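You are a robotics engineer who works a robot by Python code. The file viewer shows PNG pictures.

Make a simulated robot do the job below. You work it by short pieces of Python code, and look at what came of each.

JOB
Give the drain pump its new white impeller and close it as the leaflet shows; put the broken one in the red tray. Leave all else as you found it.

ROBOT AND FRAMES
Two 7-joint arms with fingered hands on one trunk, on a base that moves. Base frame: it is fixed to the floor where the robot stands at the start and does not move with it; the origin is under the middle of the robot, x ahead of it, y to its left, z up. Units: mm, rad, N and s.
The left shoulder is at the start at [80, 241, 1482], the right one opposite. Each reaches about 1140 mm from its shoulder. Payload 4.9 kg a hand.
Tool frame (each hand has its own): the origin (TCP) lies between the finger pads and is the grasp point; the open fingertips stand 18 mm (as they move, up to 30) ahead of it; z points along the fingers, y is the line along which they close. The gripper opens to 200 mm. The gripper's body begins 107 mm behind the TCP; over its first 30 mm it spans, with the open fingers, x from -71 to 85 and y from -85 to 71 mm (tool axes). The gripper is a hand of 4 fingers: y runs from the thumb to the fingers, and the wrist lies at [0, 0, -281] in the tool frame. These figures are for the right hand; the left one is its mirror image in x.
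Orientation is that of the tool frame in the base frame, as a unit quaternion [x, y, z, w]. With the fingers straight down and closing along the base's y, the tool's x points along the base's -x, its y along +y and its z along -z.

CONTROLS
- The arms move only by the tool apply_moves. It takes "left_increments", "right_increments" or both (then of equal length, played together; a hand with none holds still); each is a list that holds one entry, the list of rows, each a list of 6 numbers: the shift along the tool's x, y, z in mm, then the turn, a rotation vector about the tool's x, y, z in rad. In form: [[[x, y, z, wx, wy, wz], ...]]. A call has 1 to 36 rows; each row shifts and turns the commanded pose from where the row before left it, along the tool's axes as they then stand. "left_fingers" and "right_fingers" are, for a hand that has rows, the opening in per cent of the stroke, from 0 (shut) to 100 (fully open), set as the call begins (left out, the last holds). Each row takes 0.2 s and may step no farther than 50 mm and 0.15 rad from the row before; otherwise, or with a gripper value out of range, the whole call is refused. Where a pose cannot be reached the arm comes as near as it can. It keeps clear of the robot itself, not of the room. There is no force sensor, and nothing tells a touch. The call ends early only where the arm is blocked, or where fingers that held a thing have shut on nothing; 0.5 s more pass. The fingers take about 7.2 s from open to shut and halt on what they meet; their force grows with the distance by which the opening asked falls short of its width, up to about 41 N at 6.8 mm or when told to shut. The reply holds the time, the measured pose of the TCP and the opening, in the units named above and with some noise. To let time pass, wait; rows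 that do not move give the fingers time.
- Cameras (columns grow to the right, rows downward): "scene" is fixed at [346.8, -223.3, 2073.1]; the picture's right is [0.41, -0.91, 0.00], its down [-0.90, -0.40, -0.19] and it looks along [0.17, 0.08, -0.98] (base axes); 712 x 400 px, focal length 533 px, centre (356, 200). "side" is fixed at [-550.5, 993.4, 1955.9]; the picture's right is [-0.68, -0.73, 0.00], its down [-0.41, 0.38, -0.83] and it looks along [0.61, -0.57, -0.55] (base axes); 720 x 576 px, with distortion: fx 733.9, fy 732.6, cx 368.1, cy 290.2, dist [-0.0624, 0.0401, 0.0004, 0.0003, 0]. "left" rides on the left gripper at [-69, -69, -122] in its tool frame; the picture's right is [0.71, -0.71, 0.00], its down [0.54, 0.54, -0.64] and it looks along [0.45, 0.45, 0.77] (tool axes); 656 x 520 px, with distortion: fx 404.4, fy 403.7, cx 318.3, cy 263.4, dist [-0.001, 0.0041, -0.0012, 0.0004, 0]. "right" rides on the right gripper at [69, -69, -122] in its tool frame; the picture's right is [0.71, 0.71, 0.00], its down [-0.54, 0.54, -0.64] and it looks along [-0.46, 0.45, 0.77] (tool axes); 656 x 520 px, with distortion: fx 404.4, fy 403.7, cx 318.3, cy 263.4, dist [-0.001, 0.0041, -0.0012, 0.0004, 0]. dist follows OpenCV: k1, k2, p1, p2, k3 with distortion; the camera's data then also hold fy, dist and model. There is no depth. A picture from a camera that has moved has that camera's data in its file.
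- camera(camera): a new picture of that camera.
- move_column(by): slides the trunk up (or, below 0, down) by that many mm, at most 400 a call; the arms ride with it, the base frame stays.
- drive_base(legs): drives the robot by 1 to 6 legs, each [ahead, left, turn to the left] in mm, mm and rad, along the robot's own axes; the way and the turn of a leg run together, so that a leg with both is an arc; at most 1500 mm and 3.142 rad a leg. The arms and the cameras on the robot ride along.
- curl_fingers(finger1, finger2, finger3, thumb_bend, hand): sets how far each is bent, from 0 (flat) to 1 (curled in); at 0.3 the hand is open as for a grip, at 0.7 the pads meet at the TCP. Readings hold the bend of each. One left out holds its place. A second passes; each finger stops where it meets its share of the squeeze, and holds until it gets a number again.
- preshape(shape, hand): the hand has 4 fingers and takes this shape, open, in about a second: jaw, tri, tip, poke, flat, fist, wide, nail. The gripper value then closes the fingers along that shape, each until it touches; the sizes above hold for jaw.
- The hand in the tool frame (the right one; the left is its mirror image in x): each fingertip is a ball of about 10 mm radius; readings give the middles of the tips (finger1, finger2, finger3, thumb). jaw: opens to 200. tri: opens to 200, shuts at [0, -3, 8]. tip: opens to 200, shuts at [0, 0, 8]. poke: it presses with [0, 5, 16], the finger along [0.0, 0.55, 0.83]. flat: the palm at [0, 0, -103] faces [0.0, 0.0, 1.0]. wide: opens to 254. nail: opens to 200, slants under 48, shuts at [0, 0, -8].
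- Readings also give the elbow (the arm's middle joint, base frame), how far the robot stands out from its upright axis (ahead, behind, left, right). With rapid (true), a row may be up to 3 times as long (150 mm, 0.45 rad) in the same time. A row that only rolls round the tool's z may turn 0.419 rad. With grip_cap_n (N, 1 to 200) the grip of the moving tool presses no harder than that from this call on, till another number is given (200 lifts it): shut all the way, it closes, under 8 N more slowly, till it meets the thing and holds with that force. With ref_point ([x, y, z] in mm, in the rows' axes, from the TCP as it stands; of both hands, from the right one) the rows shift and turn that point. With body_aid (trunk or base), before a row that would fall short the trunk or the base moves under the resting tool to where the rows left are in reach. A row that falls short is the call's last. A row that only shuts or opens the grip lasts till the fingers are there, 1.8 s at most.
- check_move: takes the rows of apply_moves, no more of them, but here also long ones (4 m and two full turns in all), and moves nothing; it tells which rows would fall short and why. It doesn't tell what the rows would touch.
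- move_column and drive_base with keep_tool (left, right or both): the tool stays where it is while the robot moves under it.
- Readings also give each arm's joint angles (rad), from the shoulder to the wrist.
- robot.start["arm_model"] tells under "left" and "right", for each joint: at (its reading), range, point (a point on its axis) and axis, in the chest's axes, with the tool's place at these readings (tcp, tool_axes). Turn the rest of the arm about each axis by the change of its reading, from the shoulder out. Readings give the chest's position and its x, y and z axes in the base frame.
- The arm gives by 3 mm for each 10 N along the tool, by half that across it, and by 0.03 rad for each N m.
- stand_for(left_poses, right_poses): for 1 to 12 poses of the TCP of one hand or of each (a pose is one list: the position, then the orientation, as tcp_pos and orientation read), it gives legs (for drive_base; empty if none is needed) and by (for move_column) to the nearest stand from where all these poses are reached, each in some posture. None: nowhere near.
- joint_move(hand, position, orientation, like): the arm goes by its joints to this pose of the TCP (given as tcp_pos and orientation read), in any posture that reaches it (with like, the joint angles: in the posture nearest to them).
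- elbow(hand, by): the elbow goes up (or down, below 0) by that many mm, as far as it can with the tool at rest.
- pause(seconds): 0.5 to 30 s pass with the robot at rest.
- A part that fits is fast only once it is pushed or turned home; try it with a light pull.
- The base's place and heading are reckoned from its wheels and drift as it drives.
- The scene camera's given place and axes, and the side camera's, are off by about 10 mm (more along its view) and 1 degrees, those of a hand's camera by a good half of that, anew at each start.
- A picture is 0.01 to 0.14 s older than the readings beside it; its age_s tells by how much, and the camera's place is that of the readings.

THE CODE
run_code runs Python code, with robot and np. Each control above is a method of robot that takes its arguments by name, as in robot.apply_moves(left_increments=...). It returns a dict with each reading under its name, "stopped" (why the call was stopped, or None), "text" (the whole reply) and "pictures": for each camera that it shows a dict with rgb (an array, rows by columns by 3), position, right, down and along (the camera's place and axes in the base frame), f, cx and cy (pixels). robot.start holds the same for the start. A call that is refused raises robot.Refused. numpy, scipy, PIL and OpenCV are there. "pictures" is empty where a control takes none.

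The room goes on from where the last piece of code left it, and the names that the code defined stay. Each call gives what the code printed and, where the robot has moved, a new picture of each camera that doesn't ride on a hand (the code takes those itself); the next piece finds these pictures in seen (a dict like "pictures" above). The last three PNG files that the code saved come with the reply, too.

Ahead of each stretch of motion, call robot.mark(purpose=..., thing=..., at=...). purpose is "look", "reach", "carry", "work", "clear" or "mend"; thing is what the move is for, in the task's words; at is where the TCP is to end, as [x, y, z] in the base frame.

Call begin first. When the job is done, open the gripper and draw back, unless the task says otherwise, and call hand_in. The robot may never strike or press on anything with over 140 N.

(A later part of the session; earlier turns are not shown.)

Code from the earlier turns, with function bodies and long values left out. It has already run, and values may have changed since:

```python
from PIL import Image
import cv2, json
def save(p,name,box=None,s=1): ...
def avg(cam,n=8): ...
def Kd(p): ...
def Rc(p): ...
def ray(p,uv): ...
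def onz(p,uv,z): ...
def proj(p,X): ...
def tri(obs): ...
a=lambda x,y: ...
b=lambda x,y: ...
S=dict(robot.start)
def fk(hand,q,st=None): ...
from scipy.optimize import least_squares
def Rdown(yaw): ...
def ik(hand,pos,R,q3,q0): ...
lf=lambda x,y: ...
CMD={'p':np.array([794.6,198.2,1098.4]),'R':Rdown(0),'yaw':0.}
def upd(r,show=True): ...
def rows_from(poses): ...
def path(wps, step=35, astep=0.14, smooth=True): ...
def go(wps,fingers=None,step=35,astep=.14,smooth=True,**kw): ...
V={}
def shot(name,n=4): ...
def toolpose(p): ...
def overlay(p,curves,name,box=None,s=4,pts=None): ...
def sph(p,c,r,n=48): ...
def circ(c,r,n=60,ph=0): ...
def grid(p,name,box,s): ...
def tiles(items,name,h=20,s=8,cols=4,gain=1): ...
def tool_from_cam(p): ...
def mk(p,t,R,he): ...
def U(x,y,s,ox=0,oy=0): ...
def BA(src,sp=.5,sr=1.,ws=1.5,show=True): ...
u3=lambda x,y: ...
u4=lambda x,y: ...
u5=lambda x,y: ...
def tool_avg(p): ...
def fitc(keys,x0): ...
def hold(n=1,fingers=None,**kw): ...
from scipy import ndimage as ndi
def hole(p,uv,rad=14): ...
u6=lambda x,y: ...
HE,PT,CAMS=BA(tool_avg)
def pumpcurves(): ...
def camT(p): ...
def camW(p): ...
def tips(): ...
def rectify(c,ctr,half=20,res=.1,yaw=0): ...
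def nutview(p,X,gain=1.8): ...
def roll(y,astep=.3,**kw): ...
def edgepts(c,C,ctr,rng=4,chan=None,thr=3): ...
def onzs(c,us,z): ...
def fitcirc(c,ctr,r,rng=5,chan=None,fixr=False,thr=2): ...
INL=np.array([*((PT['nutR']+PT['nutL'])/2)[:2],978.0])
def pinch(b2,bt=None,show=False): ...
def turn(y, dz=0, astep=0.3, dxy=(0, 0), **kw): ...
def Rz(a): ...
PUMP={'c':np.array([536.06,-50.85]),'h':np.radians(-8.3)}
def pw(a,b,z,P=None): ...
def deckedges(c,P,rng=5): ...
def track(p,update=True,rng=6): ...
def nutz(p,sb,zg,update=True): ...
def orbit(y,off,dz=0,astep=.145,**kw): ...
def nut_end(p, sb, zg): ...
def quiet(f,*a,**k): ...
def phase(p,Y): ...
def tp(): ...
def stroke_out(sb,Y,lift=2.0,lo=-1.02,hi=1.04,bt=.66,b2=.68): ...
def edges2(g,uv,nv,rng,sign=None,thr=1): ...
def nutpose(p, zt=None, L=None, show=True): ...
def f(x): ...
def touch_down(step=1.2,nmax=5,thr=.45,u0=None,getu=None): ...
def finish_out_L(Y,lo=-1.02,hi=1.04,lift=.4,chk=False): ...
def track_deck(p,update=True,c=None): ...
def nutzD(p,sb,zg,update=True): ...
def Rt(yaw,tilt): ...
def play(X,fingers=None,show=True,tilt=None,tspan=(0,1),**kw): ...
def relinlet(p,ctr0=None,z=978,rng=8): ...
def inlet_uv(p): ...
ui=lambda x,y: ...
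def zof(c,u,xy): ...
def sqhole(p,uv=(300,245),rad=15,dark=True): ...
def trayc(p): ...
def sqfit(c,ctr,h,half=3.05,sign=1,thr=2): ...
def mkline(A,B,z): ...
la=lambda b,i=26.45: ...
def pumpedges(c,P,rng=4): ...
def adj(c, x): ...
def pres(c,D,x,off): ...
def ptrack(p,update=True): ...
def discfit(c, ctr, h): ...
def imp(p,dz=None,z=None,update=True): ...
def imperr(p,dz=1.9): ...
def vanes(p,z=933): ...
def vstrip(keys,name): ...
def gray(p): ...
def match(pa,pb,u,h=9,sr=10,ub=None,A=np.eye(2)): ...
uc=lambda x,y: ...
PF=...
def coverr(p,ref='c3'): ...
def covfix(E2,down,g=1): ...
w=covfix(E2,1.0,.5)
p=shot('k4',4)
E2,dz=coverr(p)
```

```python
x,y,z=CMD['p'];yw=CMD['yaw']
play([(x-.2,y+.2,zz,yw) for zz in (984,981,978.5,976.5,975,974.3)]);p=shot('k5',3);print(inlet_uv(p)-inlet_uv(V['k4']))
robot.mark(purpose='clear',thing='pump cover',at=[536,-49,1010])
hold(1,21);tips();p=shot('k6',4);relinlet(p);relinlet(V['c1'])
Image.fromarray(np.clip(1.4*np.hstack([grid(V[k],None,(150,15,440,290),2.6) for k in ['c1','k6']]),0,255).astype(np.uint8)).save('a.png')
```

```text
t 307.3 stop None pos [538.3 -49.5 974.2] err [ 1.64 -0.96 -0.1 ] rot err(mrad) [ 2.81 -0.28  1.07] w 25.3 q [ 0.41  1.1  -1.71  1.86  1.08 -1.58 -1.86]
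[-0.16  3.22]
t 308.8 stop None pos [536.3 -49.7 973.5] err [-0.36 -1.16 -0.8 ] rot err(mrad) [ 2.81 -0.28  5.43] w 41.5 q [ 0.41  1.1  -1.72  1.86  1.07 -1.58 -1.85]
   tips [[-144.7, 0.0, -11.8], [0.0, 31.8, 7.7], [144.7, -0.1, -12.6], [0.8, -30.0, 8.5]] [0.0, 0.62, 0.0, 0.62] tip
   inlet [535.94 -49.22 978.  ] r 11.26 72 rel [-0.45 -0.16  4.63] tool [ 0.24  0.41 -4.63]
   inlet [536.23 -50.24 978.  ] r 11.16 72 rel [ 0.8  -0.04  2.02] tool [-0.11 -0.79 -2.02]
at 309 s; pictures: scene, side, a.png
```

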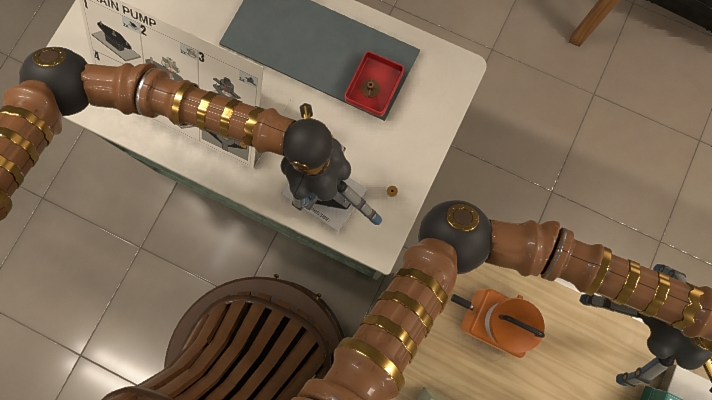

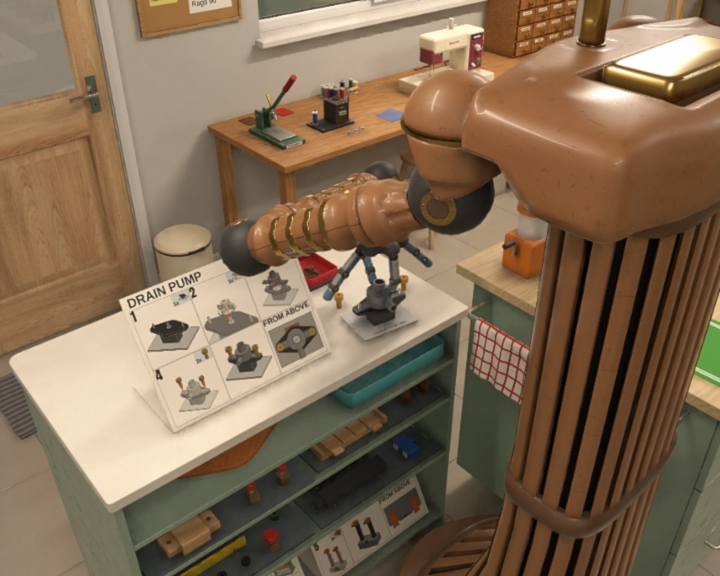

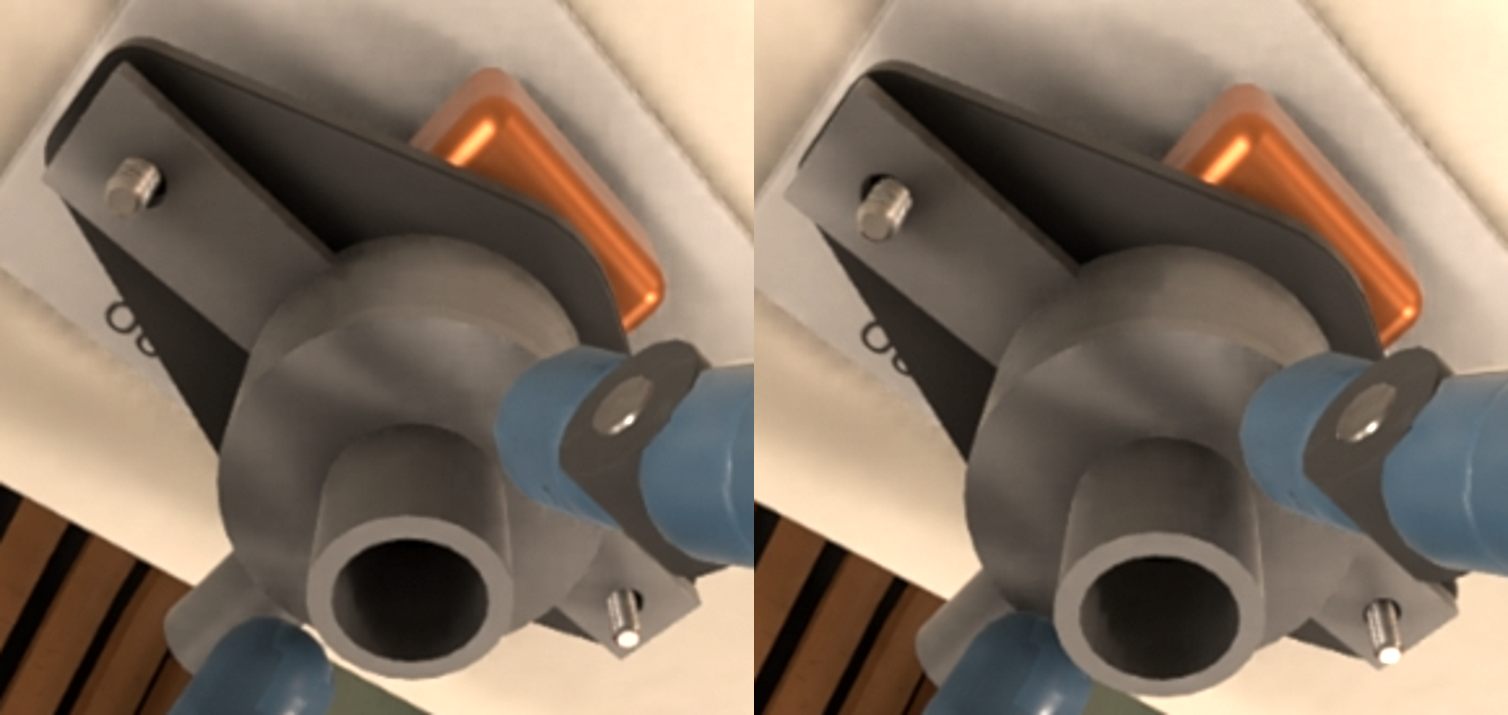

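```python
def nutscale(p):
    t,R=tool_avg(p);c=mk(p,np.zeros(3),R,HE);u=hole(p,(305,240),18);f=p['rgb'].astype(float);yel=ndi.gaussian_filter(f[...,0]-1.35*f[...,2],.6)
    top=onz(c,u,-4);out=[]
    for r0,sg in [(11.85,-1),(3.15,1)]:
        C=circ(top,r0,120);uv=proj(c,C);us=edges2(yel,uv,uv-u,3,sg,3);rr=np.linalg.norm(onzs(c,us,-4)-top,axis=1);out.append(rr[abs(rr-np.median(rr))<.35].mean())
    return out,t[2],c['position'][2]
for k,zt in [('g1',964.3),('g3',964.3),('g4',964.35),('g5',964.55),('g6',964.55),('l1',964.3),('n1down',901.3),('n2down',901.3)]:
    (ro,rh),tz,cz=nutscale(V[k]);s=(cz+tz-zt)/(cz+4);print(k,'%.3f %.3f sum %.3f dz %.2f'%(ro*s,rh*s,(ro+rh)*s,tz-zt))
robot.mark(purpose='reach',thing='right thumb nut',at=[594.6,-194,904])
x,y,z=CMD['p'];yw=CMD['yaw'];nx,ny=594.6,-193.6
X=np.vstack([path([(x,y,1008,yw),(556,-100,1012,-4.3),(590,-185,985,-3.45),(nx,ny,935,-3.35)],step=20),[[nx,ny,923,-3.35],[nx,ny,913,-3.35],[nx,ny,906.5,-3.35]]])
play(X,fingers=18);tips();p=shot('m0',3);top,bot=nutpose(p);print(tool_avg(p)[1].T@top,nutscale(p));save(p,'a.png',None,1.5)
```

```text
g1 11.975 2.977 sum 14.952 dz 2.48
g3 12.047 2.984 sum 15.031 dz 2.73
g4 12.103 2.915 sum 15.019 dz 2.56
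g5 12.167 2.817 sum 14.984 dz 1.66
g6 12.114 2.873 sum 14.987 dz 3.18
l1 12.166 2.870 sum 15.037 dz 3.80
n1down 12.017 2.804 sum 14.821 dz 1.68
n2down 12.064 2.785 sum 14.849 dz 1.47
t 312.9 stop None pos [ 594.9 -193.4  904.8] err [ 0.3  0.2 -1.7] rot err(mrad) [ 1.99 -0.21  2.11] w 36.4 q [-0.02  0.92 -1.39  1.32  0.89 -1.56 -0.5 ]
   tips [[-146.5, -0.1, -12.3], [-0.2, 28.5, 7.6], [146.3, -0.2, -12.7], [0.2, -27.5, 7.8]] [0.0, 0.63, 0.0, 0.63] tip
   r 12.178 top [ 0.1   0.19 -3.19] bot-top [ 0.11 -0.23] tool [0.17 0.29] 40 res 0.04
[ 0.06 -0.2   3.19] ([np.float64(12.178336235873228), np.float64(2.802425919729377)], np.float64(904.5878742262694), np.float64(121.39462137354899))
at 313 s; pictures: scene, side, a.png
```

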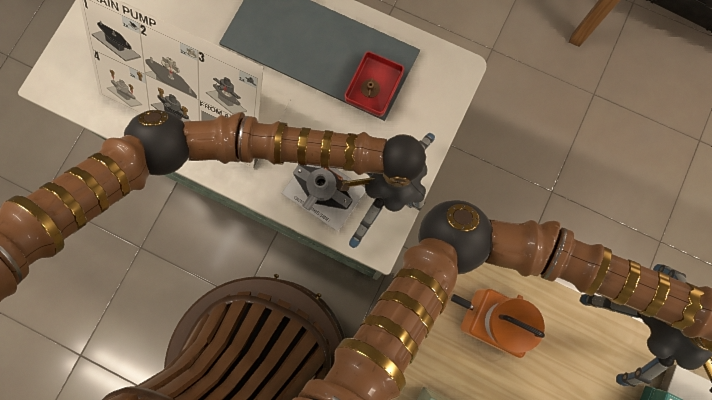

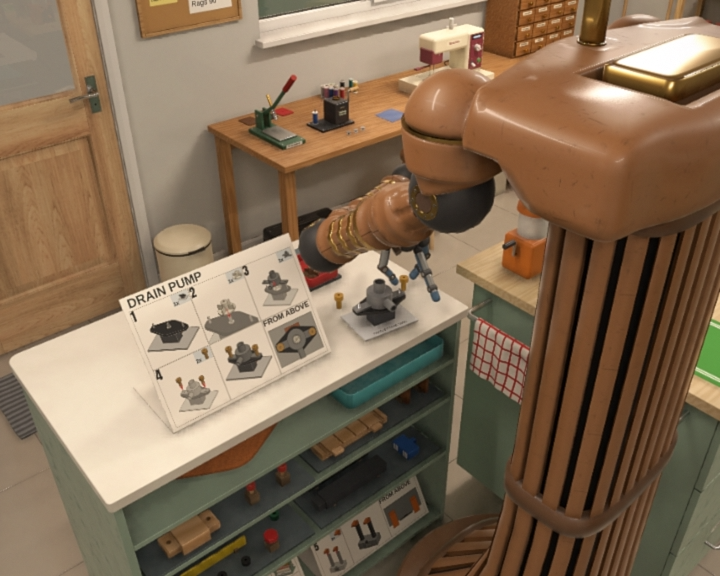

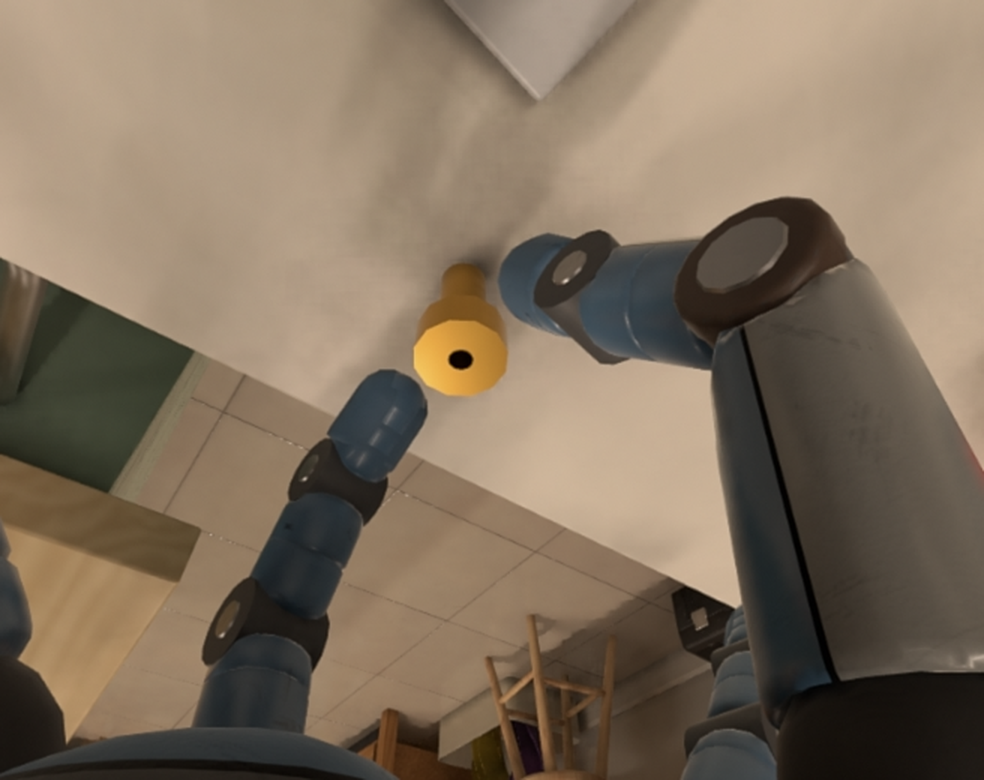

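```python
def nutpose2(p,show=True):
    (ro,rh),tz,cz=nutscale(p);zt=cz-(cz+4)*15.0/(ro+rh);return nutpose(p,zt=zt,show=show)
hold(1,0,grip_cap_n=7);tips()
if S['left_gripper_width']>25: hold(3);tips()
p=shot('m1',3);nutpose2(p)
YM=PUMP['h']-np.radians(270);SR=pw(-.3,-60.3,934.5);print(SR,YM)
if 18<S['left_gripper_width']<25:
    robot.mark(purpose='carry',thing='right thumb nut',at=[525,-108,973])
    x,y,z=CMD['p'];yw=CMD['yaw'];YS=YM+1.03
    X=np.array([[x,y,z+4,yw],[x,y,z+12,yw]]);keep=CMD['p'].copy();CMD['p']=X[-1][:3].copy()
    X=np.vstack([X,path([(x-3,y+3,990,yw),(560,-150,1005,-3.6),(SR[0],SR[1]-.7,997,YS)],step=18)]);CMD['p']=keep
    play(X);tips();p=shot('m2',6);nutpose2(p);save(p,'a.png',(200,20,440,300),4)
```

```text
t 314.4 stop None pos [ 593.8 -193.6  903.5] err [-0.8  0.  -3. ] rot err(mrad) [ 1.99 -0.21  2.11] w 21.5 q [-0.02  0.92 -1.39  1.32  0.89 -1.56 -0.5 ]
   tips [[-134.5, 0.7, -3.3], [-0.2, 19.2, 6.8], [134.0, -0.1, -4.0], [0.6, -19.2, 8.4]] [0.13, 0.67, 0.13, 0.65] tip
   r 12.253 top [ 0.68 -0.01 -2.91] bot-top [-0.22 -0.41] tool [-0.15  0.58] 40 res 0.02
[ 525.5  -108.01  934.5 ] -4.894498343810669
t 317.6 stop None pos [ 524.6 -110.2  995.5] err [-0.9  -1.49 -1.5 ] rot err(mrad) [0.71 1.87 1.62] w 21.0 q [ 0.26  0.97 -1.52  1.81  0.99 -1.75 -0.81]
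   tips [[-116.4, -0.1, 6.4], [-1.3, 18.9, 7.8], [115.3, 0.0, 6.2], [-0.2, -19.3, 7.0]] [0.26, 0.66, 0.26, 0.65] tip
   r 12.211 top [-0.26 -0.75 -3.6 ] bot-top [-0.13  0.72] tool [-0.44 -0.49] 40 res 0.07
at 318 s; pictures: scene, side, a.png
```

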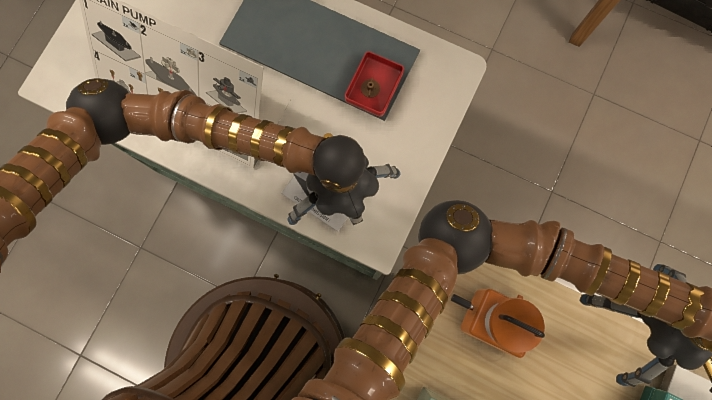

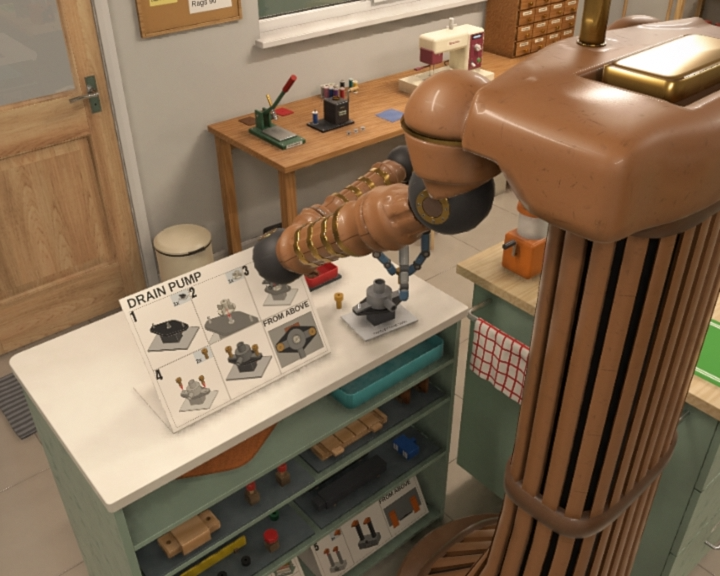

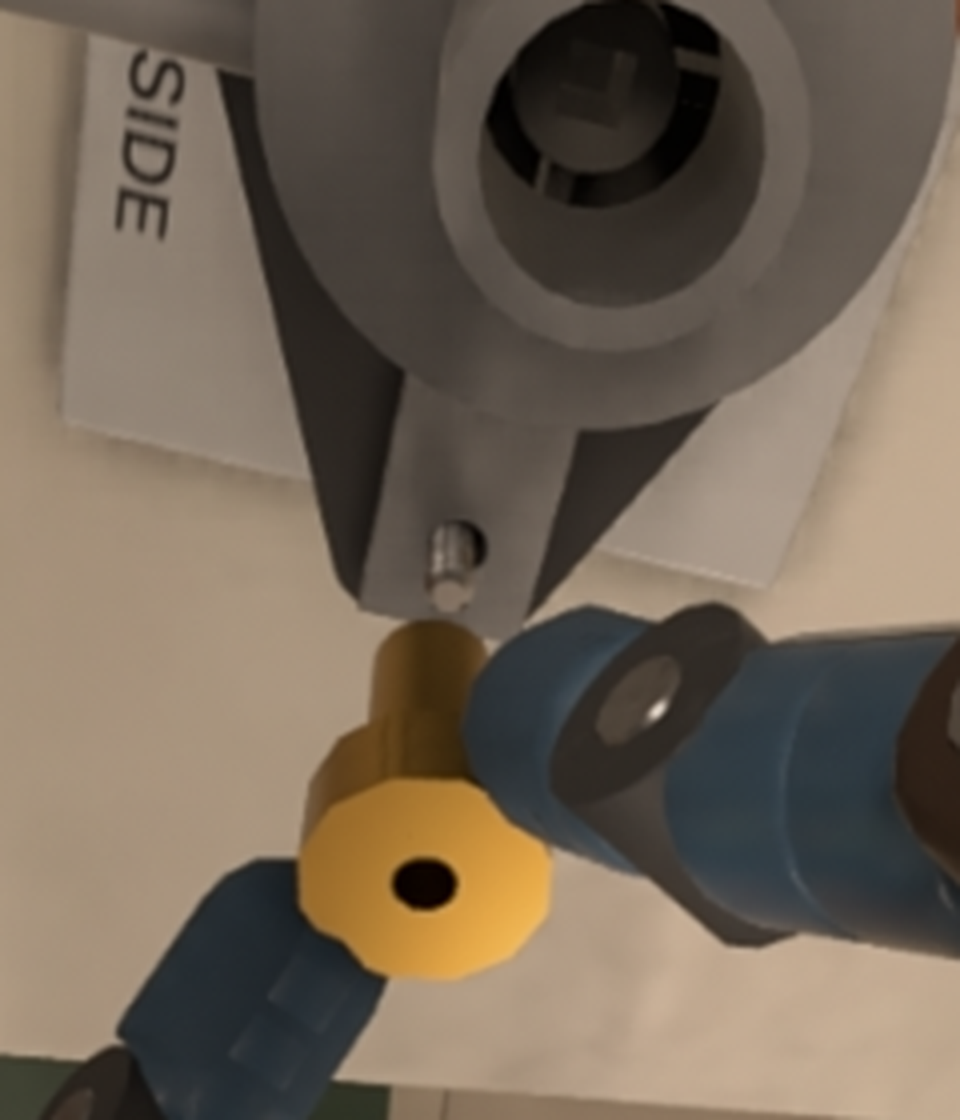

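```python
p=V['m2'];c=camW(p);um=lambda x,y:U(x,y,4,200,20);t=c['T'][0]
ctr,r,n=fitcirc(c,np.r_[PUMP['c'],978],11.2,7,1);print('inlet',ctr,r,n,'tcp',t)
Bp=onz(c,um(453,522),924.3);dv=Bp[:2]-c['position'][:2];Bc=Bp[:2]+3*dv/np.linalg.norm(dv);print('base centre',Bc,'top',zof(c,um(449,594),Bc))
ck=camW(V['k6']);print(tri([(c,um(449,594)),(ck,U(1389-754,655,2.6,150,15))]))
top,bot=nutpose2(p);print('nut bottom',bot+t)
for z in (933.5,934.5,935.5): print(z,onz(c,um(449,594),z))
save(p,'a.png',(290,135,335,190),16)
```

```text
inlet [536.94 -49.9  978.  ] 11.204783344408463 72 tcp [ 524.69 -110.58  995.71]
base centre [ 526.02 -108.02] top [ 525.81 -108.02  937.99]
(array([ 525.77, -108.16,  937.31]), [0.19, 0.19])
   r 12.211 top [-0.26 -0.75 -3.6 ] bot-top [-0.13  0.72] tool [-0.44 -0.49] 40 res 0.07
nut bottom [ 524.3  -110.6   952.11]
933.5 [ 525.86 -110.28  933.5 ]
934.5 [ 525.85 -109.78  934.5 ]
935.5 [ 525.84 -109.28  935.5 ]
at 318 s; pictures: a.png
```

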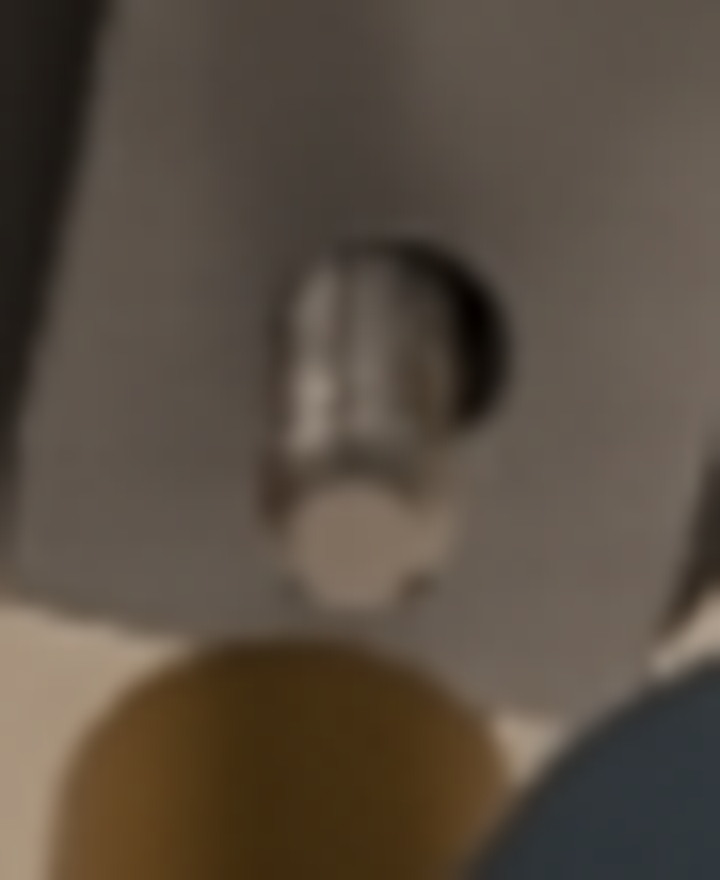

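```python
ims=[]
for k in ['i1','j13','i4']:
    c,P=quiet(ptrack,V[k],False) if k!='i4' else (camW(V[k]),PUMP)
    u={'i1':U(85,665,3.5,130,40),'j13':U(62,585,3,130,40),'i4':U(127,698,4.5,170,130)}[k]
    for z in (934,935,936,937):
        X=onz(c,u,z);print(k,z,(X[:2]-P['c'])@Rz(P['h'])[:2,:2])
    X=onz(c,u,935.3);bx=(int(u[0])-15,int(u[1])-40,int(u[0])+30,int(u[1])+12)
    ims.append(overlay(c,[circ(X,2,30),circ(X-[0,0,16],3,40),circ(X-[0,0,1],3,40)],None,bx,10))
Image.fromarray(np.hstack(ims)).save('a.png')
c=camW(V['m2']);print('hole centre',onz(c,U(385,355,16,290,135),924.3),'stud',onz(c,U(355,545,16,290,135),935.3))
```

```text
i1 934 [-1.71 60.5 ]
i1 935 [-0.99 60.  ]
i1 936 [-0.27 59.51]
i1 937 [ 0.44 59.01]
j13 934 [-1.41 60.75]
j13 935 [-0.68 60.23]
j13 936 [ 0.04 59.71]
j13 937 [ 0.77 59.19]
i4 934 [-1.8  60.83]
i4 935 [-0.85 60.42]
i4 936 [ 0.1  60.01]
i4 937 [ 1.04 59.61]
hole centre [ 526.56 -108.59  924.3 ] stud [ 525.83 -109.68  935.3 ]
at 318 s; pictures: a.png
```

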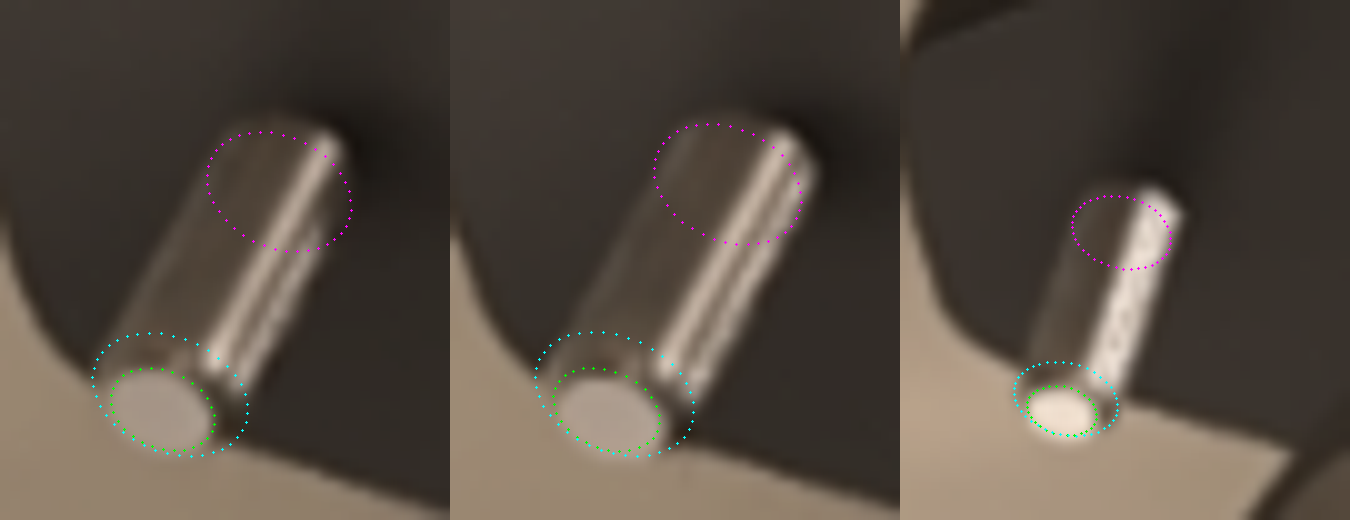

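```python
STUD={-1:np.array([525.8-536.94,-109.2+49.9])}
def nuterr(p,sb):
    c=camW(p);t=c['T'][0];ctr,r,n=fitcirc(c,np.r_[PUMP['c'],978],11.2,7,1);top,bot=nutpose2(p);e=(bot+t)[:2]-ctr[:2]-STUD[sb]
    print('   inlet',ctr[:2],'r %.2f'%r,n,'nut bottom z %.2f'%(bot+t)[2],'err bottom',e,'top',(top+t)[:2]-ctr[:2]-STUD[sb],'uv',hole(p,(305,240),18));return e,(bot+t)[2]
x,y,z=CMD['p'];x+=1.0;y+=1.5
play([(x,y,z-4,YS),(x,y,z-8,YS),(x,y,z-12,YS),(x,y,983,YS)],tilt=(-.007,.0135));p=shot('m3',4);e,zb=nuterr(p,-1);save(p,'a.png',(250,110,370,290),5)
```

```text
t 318.7 stop None pos [ 526.8 -106.1  980.6] err [ 0.3   1.11 -2.4 ] rot err(mrad) [4.83 9.04 1.57] w 20.9 q [ 0.28  0.95 -1.54  1.8   0.97 -1.72 -0.83]
   r 12.263 top [-0.15 -0.33 -2.9 ] bot-top [-0.09  0.28] tool [-0.44 -0.51] 40 res 0.06
   inlet [537.27 -49.16] r 11.25 72 nut bottom z 938.65 err bottom [0.34 1.  ] top [0.43 0.72] uv [305.87 240.62]
at 319 s; pictures: scene, side, a.png
```

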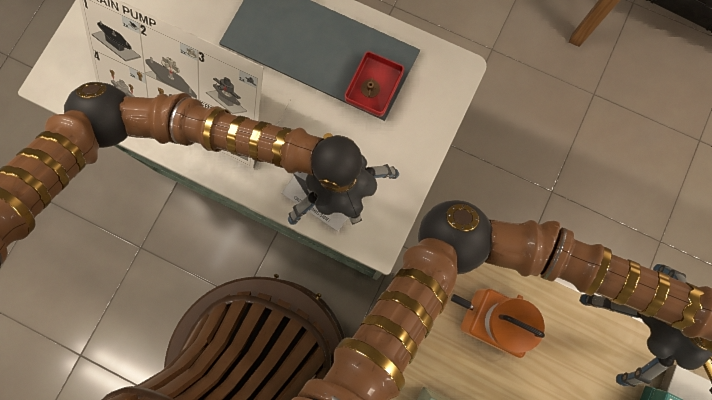

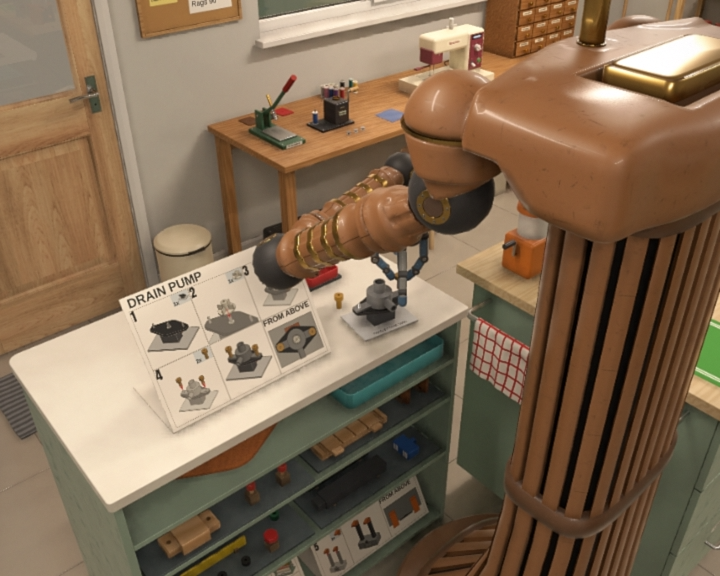

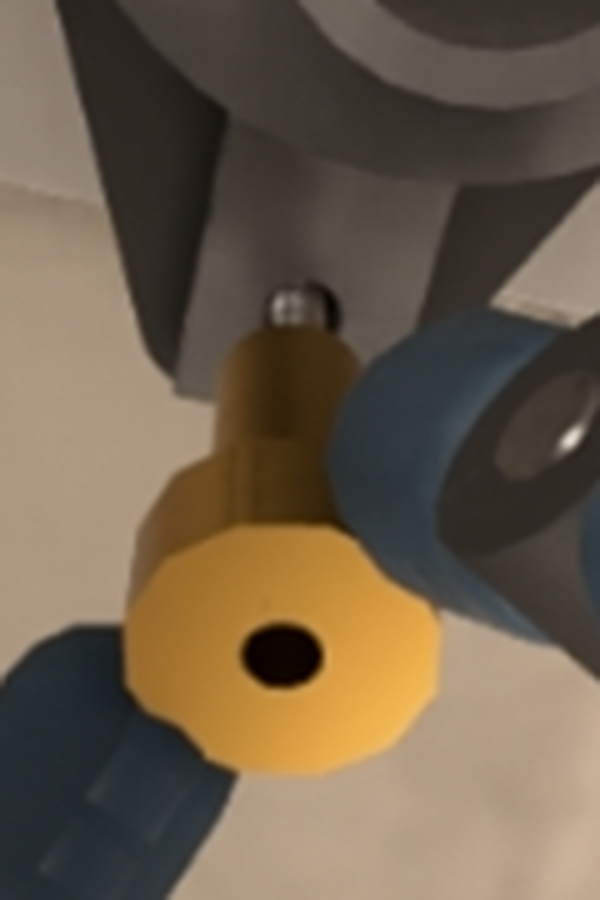

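```python
x,y,z=CMD['p'];x-=.3;y-=.7
play([(x,y,z-d,YS) for d in (.7,2,3.5,5,6.5)]);p=shot('m4',4);e,zb=nuterr(p,-1);save(p,'a.png',(250,110,370,290),5)
```

```text
t 320.0 stop None pos [ 526.4 -107.5  974.6] err [ 0.2   0.41 -1.9 ] rot err(mrad) [5.99 6.46 1.59] w 21.5 q [ 0.28  0.95 -1.55  1.79  0.96 -1.71 -0.83]
   r 12.310 top [ 0.41 -0.56 -2.7 ] bot-top [-0.47  0.07] tool [-0.61 -0.03] 40 res 0.05
   inlet [537.16 -50.08] r 11.31 72 nut bottom z 932.49 err bottom [0.35 0.09] top [0.81 0.02] uv [307.29 241.49]
at 320 s; pictures: scene, side, a.png
```

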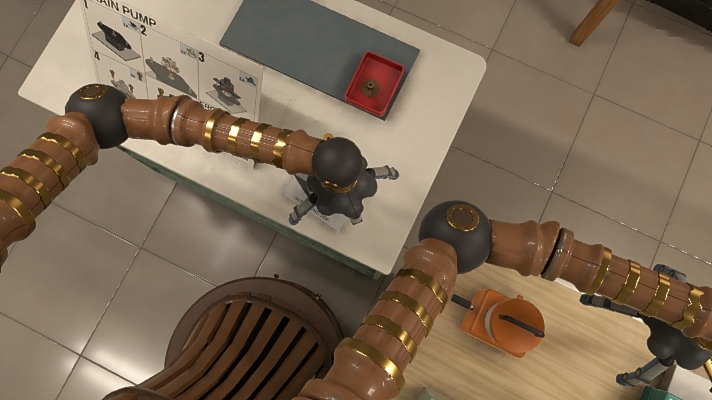

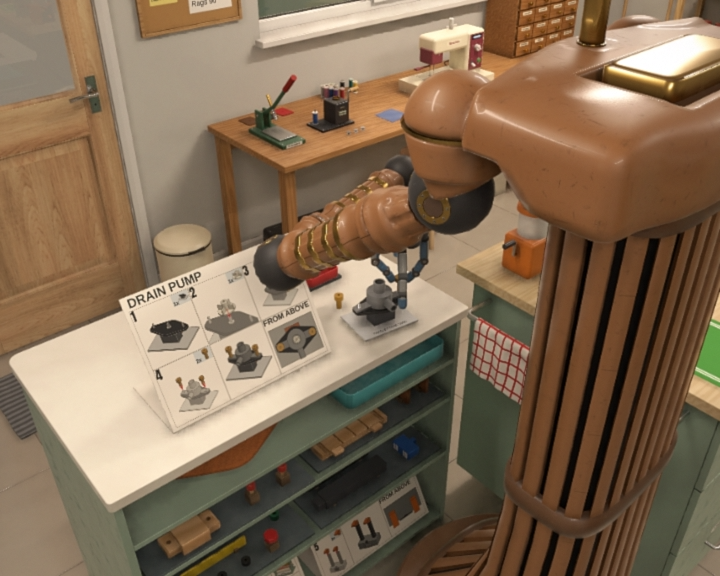

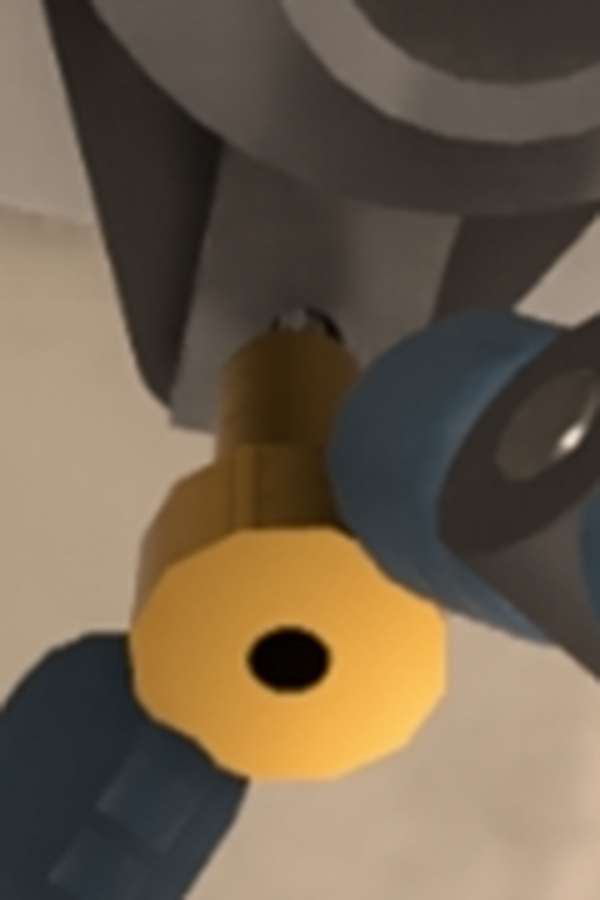

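```python
robot.mark(purpose='work',thing='right thumb nut: screw down',at=[526,-108,968])
x,y,z=CMD['p'];x-=.5
play([(x,y,z-d,YS) for d in (1.5,3,4.2)]);p=shot('m5',3);e,zb=nuterr(p,-1);Y=np.array([525.8,-108.5,968.6]);print(phase(p,Y))
if zb<929.6:
    turn(YM-1.02,-.5,.22);tips();p=shot('m6',3);nutpose2(p);Yn=nutzD(p,-1,968.3);print(phase(p,Yn));save(p,'a.png',(60,80,460,380),3)
    print('reference, seated + 0.25:');keep=dict(PUMP);PUMP.update(c=INL[:2].copy(),h=np.radians(-1.9));nutzD(V['g6'],-1,964.5,False);nutzD(V['g1'],-1,964.5,False);nutzD(V['g3'],-1,964.5,False);PUMP.update(keep)
```

```text
t 320.8 stop None pos [ 526.4 -107.9  970.2] err [ 0.7   0.01 -2.1 ] rot err(mrad) [5.99 6.46 1.59] w 20.6 q [ 0.28  0.94 -1.55  1.79  0.95 -1.7  -0.84]
   r 12.272 top [-0.03 -0.39 -3.06] bot-top [0.09 0.19] tool [-0.27 -0.5 ] 40 res 0.05
   inlet [537.31 -49.45] r 11.22 72 nut bottom z 927.73 err bottom [0.19 0.15] top [ 0.1  -0.03] uv [306.18 240.52]
-13.3
t 323.4 stop None pos [ 526.9 -107.9  969.9] err [ 1.2   0.01 -1.9 ] rot err(mrad) [ 0.06 -2.58 -0.57] w 20.4 q [ 0.24  1.23 -1.79  1.77  1.2  -1.44 -2.75]
   tips [[-116.4, -0.1, 6.4], [-0.2, 18.7, 8.0], [115.3, 0.0, 6.2], [-0.2, -19.3, 7.0]] [0.26, 0.66, 0.26, 0.65] tip
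   r 12.168 top [-0.81  0.54 -3.16] bot-top [ 0.13 -0.15] tool [-0.53 -0.44] 40 res 0.04
     deck [536.58 -50.31] h -10.75 [40, 34] e 0.03 nut z 968.19 miss [0.6  1.21]
-5.6
reference, seated + 0.25:
     deck [537.61 -48.95] h -2.53 [40, 34] e 0.02 nut z 964.57 miss [0.43 1.28]
     deck [538.25 -48.56] h -2.48 [39, 34] e 0.03 nut z 963.64 miss [0.11 1.33]
     deck [536.55 -48.61] h -2.52 [39, 34] e 0.03 nut z 963.98 miss [0.1  1.15]
at 323 s; pictures: scene, side, a.png
```

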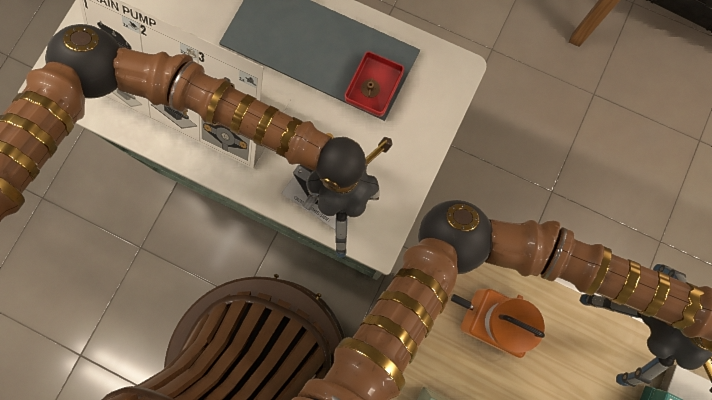

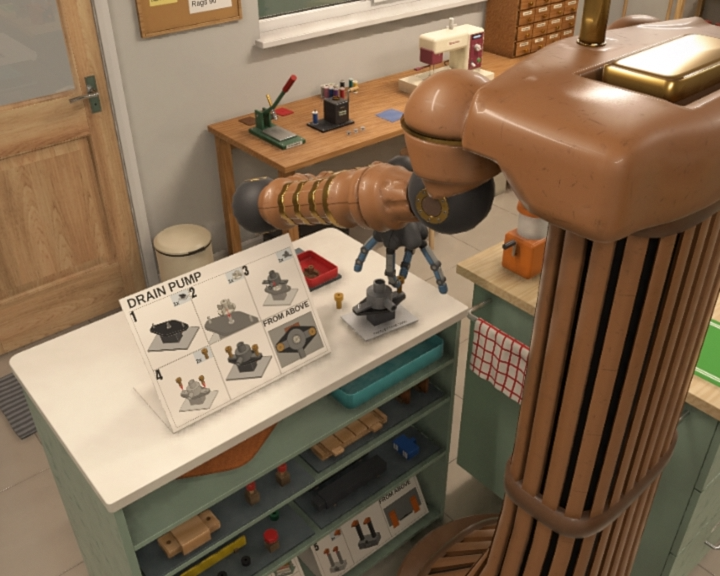

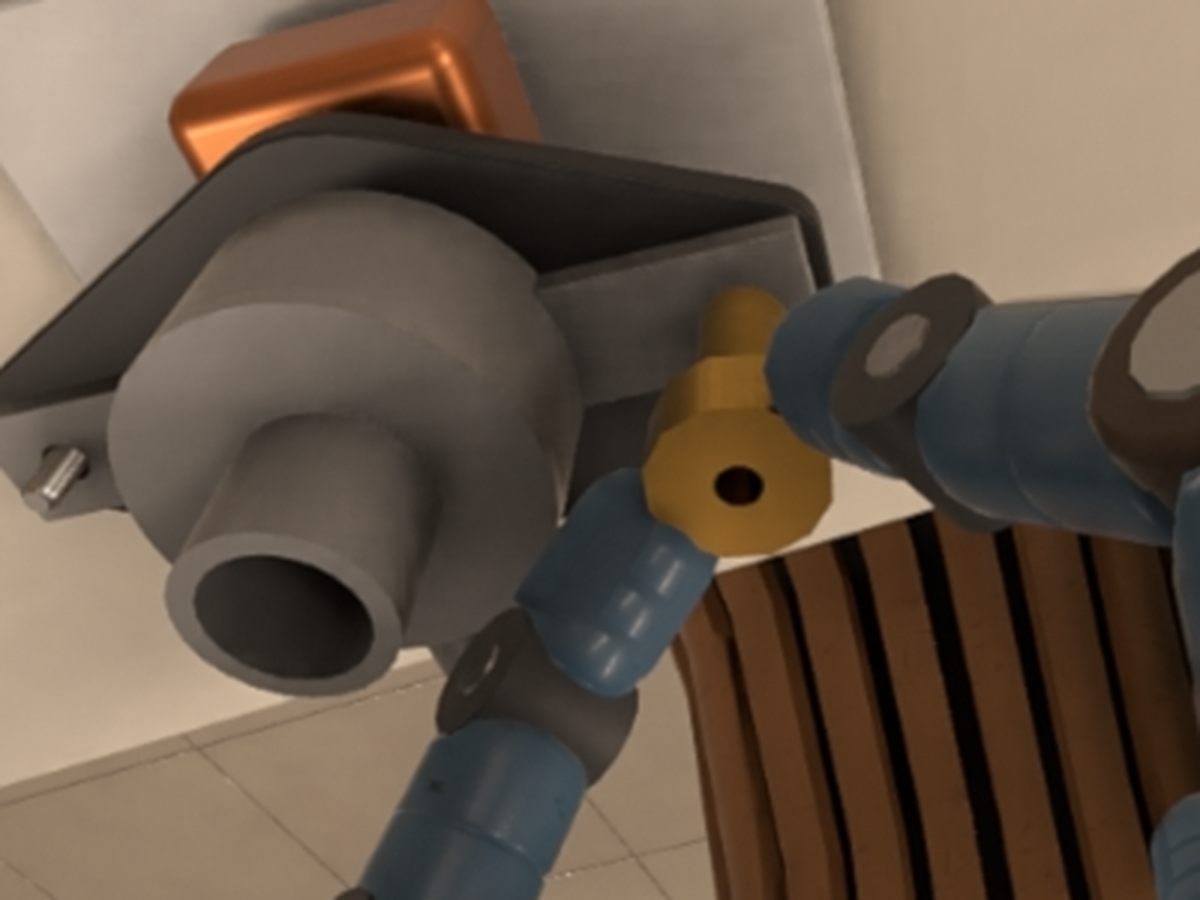

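```python
def stroke_in(sb,Y,lo=-1.02,hi=1.04,b2=.68,bt=.66,astep=.3,first=False,cap=None,dz=4.3):
    kw=dict(finger3=0,**({'finger1':0} if sb<0 else {})) if first else {}
    upd(robot.curl_fingers(finger2=.635,thumb_bend=.63,hand='left',**kw),False)
    tgt=np.r_[Y[:2],Y[2]+dz]-CMD['p'];kw={} if cap is None else {'grip_cap_n':cap}
    if np.any(CMD['tilt']): kw.update(tilt=(0,0),tspan=(0,.1))
    turn(YM+hi,tgt[2],.41,dxy=tgt[:2],show=False,**kw);p=shot('end',2);top,bot=nutpose2(p,False);ph0=phase(p,Y)
    if np.linalg.norm(top[:2])>3.5 or np.linalg.norm((bot-top)[:2])>1: print('off',top,bot-top);return Y,True
    quiet(pinch,b2,bt);ph1=phase(shot('tmp',1),Y)
    r=turn(YM+lo,-.3,astep,dxy=.3*top[:2],show=False);p=shot('tmp',2);top2,bot2=nutpose2(p,False)
    Yn=quiet(nutzD,p,sb,Y[2]-.3);ph2=phase(p,Yn)
    print('t',S['time_s'],'rel',top,top2,'tips',tp(),'phase',ph0,ph1,ph2,'| z %.2f'%Yn[2],'pump',PUMP['c'],'%.1f'%np.degrees(PUMP['h']))
    Y2=np.r_[Y[:2]+.2*top[:2]+.2*top2[:2],.5*(Y[2]-.3)+.5*Yn[2]]
    return Y2,bool(r.get('stopped')) or np.linalg.norm(top2[:2])>3.5
Y=np.array([525.5,-107.9,968.2])
for i in range(4):
    Y,stop=stroke_in(-1,Y,first=i==0,cap=20 if i==0 else None)
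    if stop: break
save(V['tmp'],'a.png',(60,80,460,380),3)
```

```text
t 329.8 rel [-0.09  0.16 -4.09] [ 0.47 -0.08 -4.24] tips [  0.7  17.8   9.4  -0.5 -21.4   9.7] phase -5.1 -6.3 -4.2 | z 967.50 pump [536.46 -50.28] -10.6
t 336.1 rel [ 0.16  0.34 -3.38] [ 1.07  1.32 -3.38] tips [ -2.1  19.4   9.6   1.1 -19.7  10.7] phase -4.4 -4.5 10.7 | z 967.51 pump [536.26 -50.47] -10.7
t 342.2 rel [ 0.18 -0.33 -3.19] [-0.38 -1.43 -2.52] tips [  2.3  18.5  10.2   0.3 -22.4   6.4] phase 10.3 10.5 13.9 | z 967.02 pump [536.38 -50.76] -10.7
t 348.4 rel [-0.33 -0.15 -3.36] [-0.58 -1.19 -2.42] tips [  2.9  17.9  10.7  -0.9 -21.2   7.3] phase 13.6 14.1 2.7 | z 966.78 pump [536.48 -49.92] -10.3
at 348 s; pictures: scene, side, a.png
```

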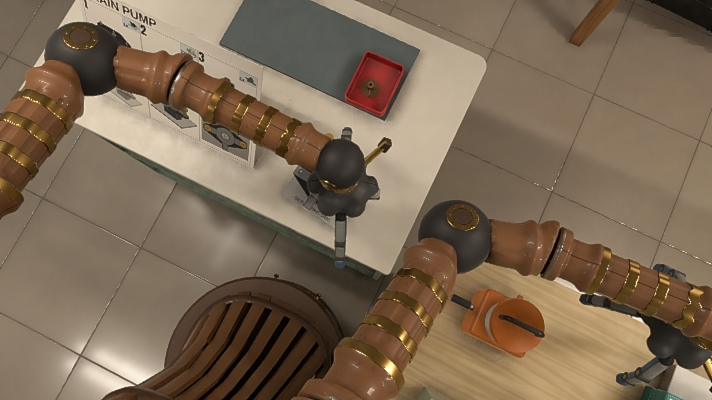

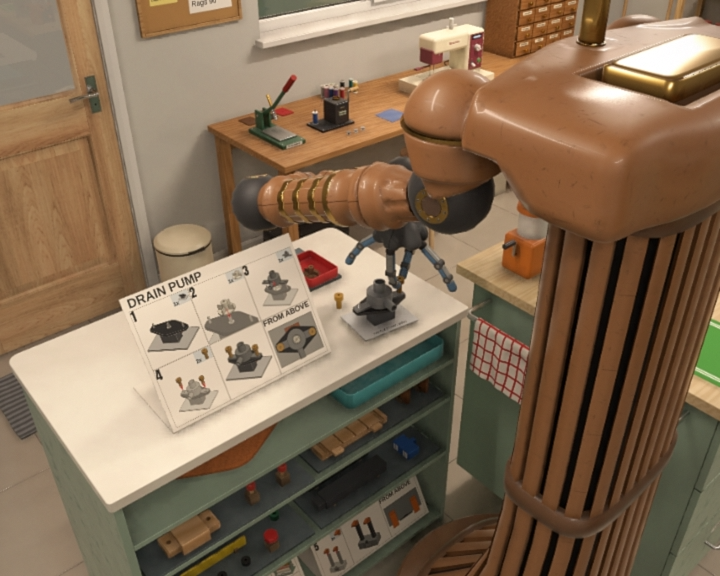

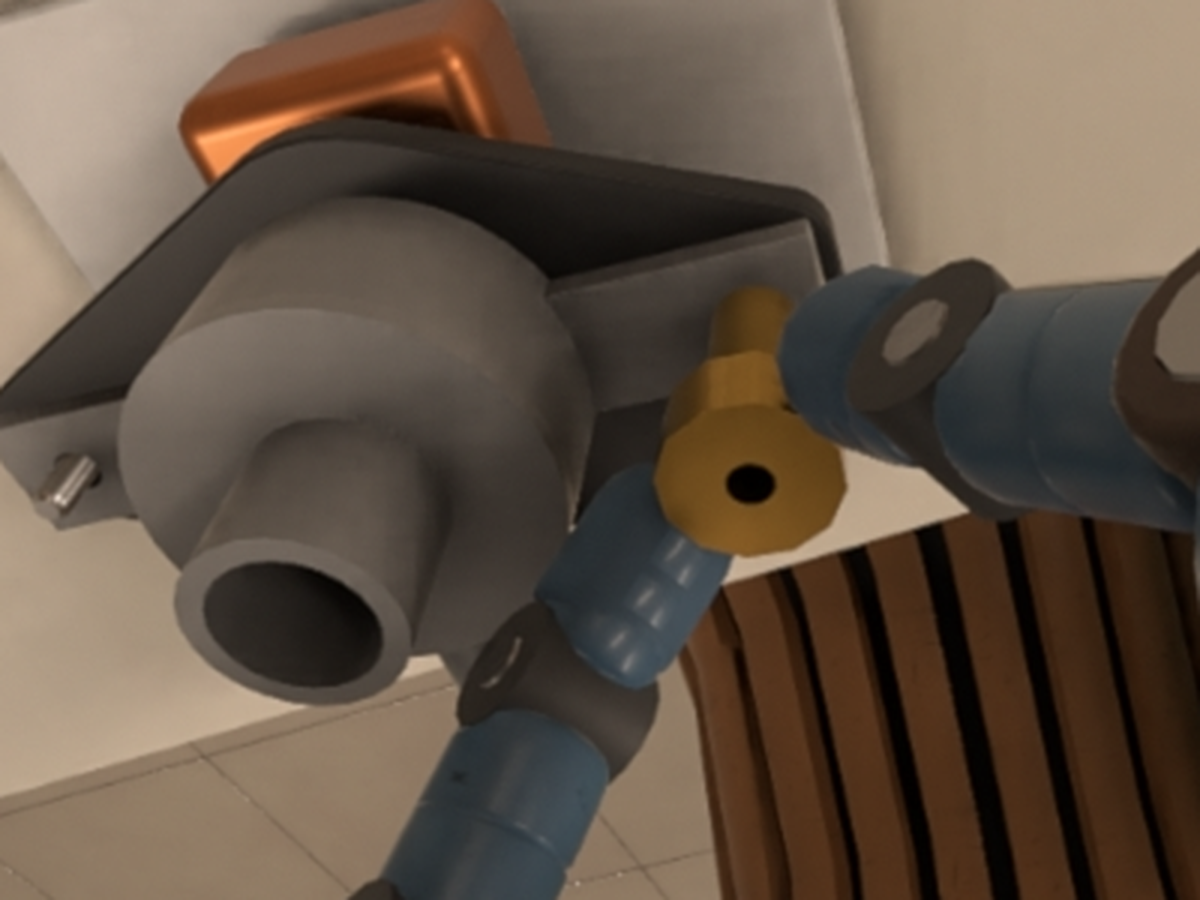

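```python
for i in range(5):
    Y,stop=stroke_in(-1,Y,lo=-1.0,hi=1.03)
    if stop: break
save(V['tmp'],'a.png',(60,80,460,380),3);print(Y)
```

```text
t 354.6 rel [ 2.11  0.29 -3.45] [ 2.06  1.18 -4.  ] tips [ -3.   19.   10.1   0.2 -18.7  10. ] phase 4.9 5.8 -5.0 | z 966.10 pump [537.14 -51.07] -10.3
t 360.9 rel [-0.01 -0.12 -3.73] [ 0.08 -0.41 -2.32] tips [  0.3  19.5  10.3   0.2 -19.6   8.5] phase -4.2 -4.4 -0.8 | z 966.01 pump [536.72 -51.31] -10.3
t 366.9 rel [ 0.06 -0.79 -4.53] [ 0.77  0.17 -2.99] tips [ -2.4  17.7   9.1  -0.5 -19.4   9. ] phase -0.9 -1.0 7.6 | z 966.22 pump [536.62 -49.75] -10.3
t 373.1 rel [ 0.09  0.16 -4.01] [ 0.55  0.12 -2.31] tips [  1.2  19.1  10.1  -0.3 -21.8   7.3] phase 7.5 8.5 -14.0 | z 965.53 pump [535.92 -51.05] -10.3
t 379.4 rel [-0.73  0.94 -4.42] [ 0.88  0.48 -4.26] tips [ -4.6  18.8   9.2   0.2 -19.    9.4] phase -13.9 -14.1 -6.2 | z 964.97 pump [537.05 -50.81] -10.3
[ 526.78 -107.77  965.13]
at 379 s; pictures: scene, side, a.png
```

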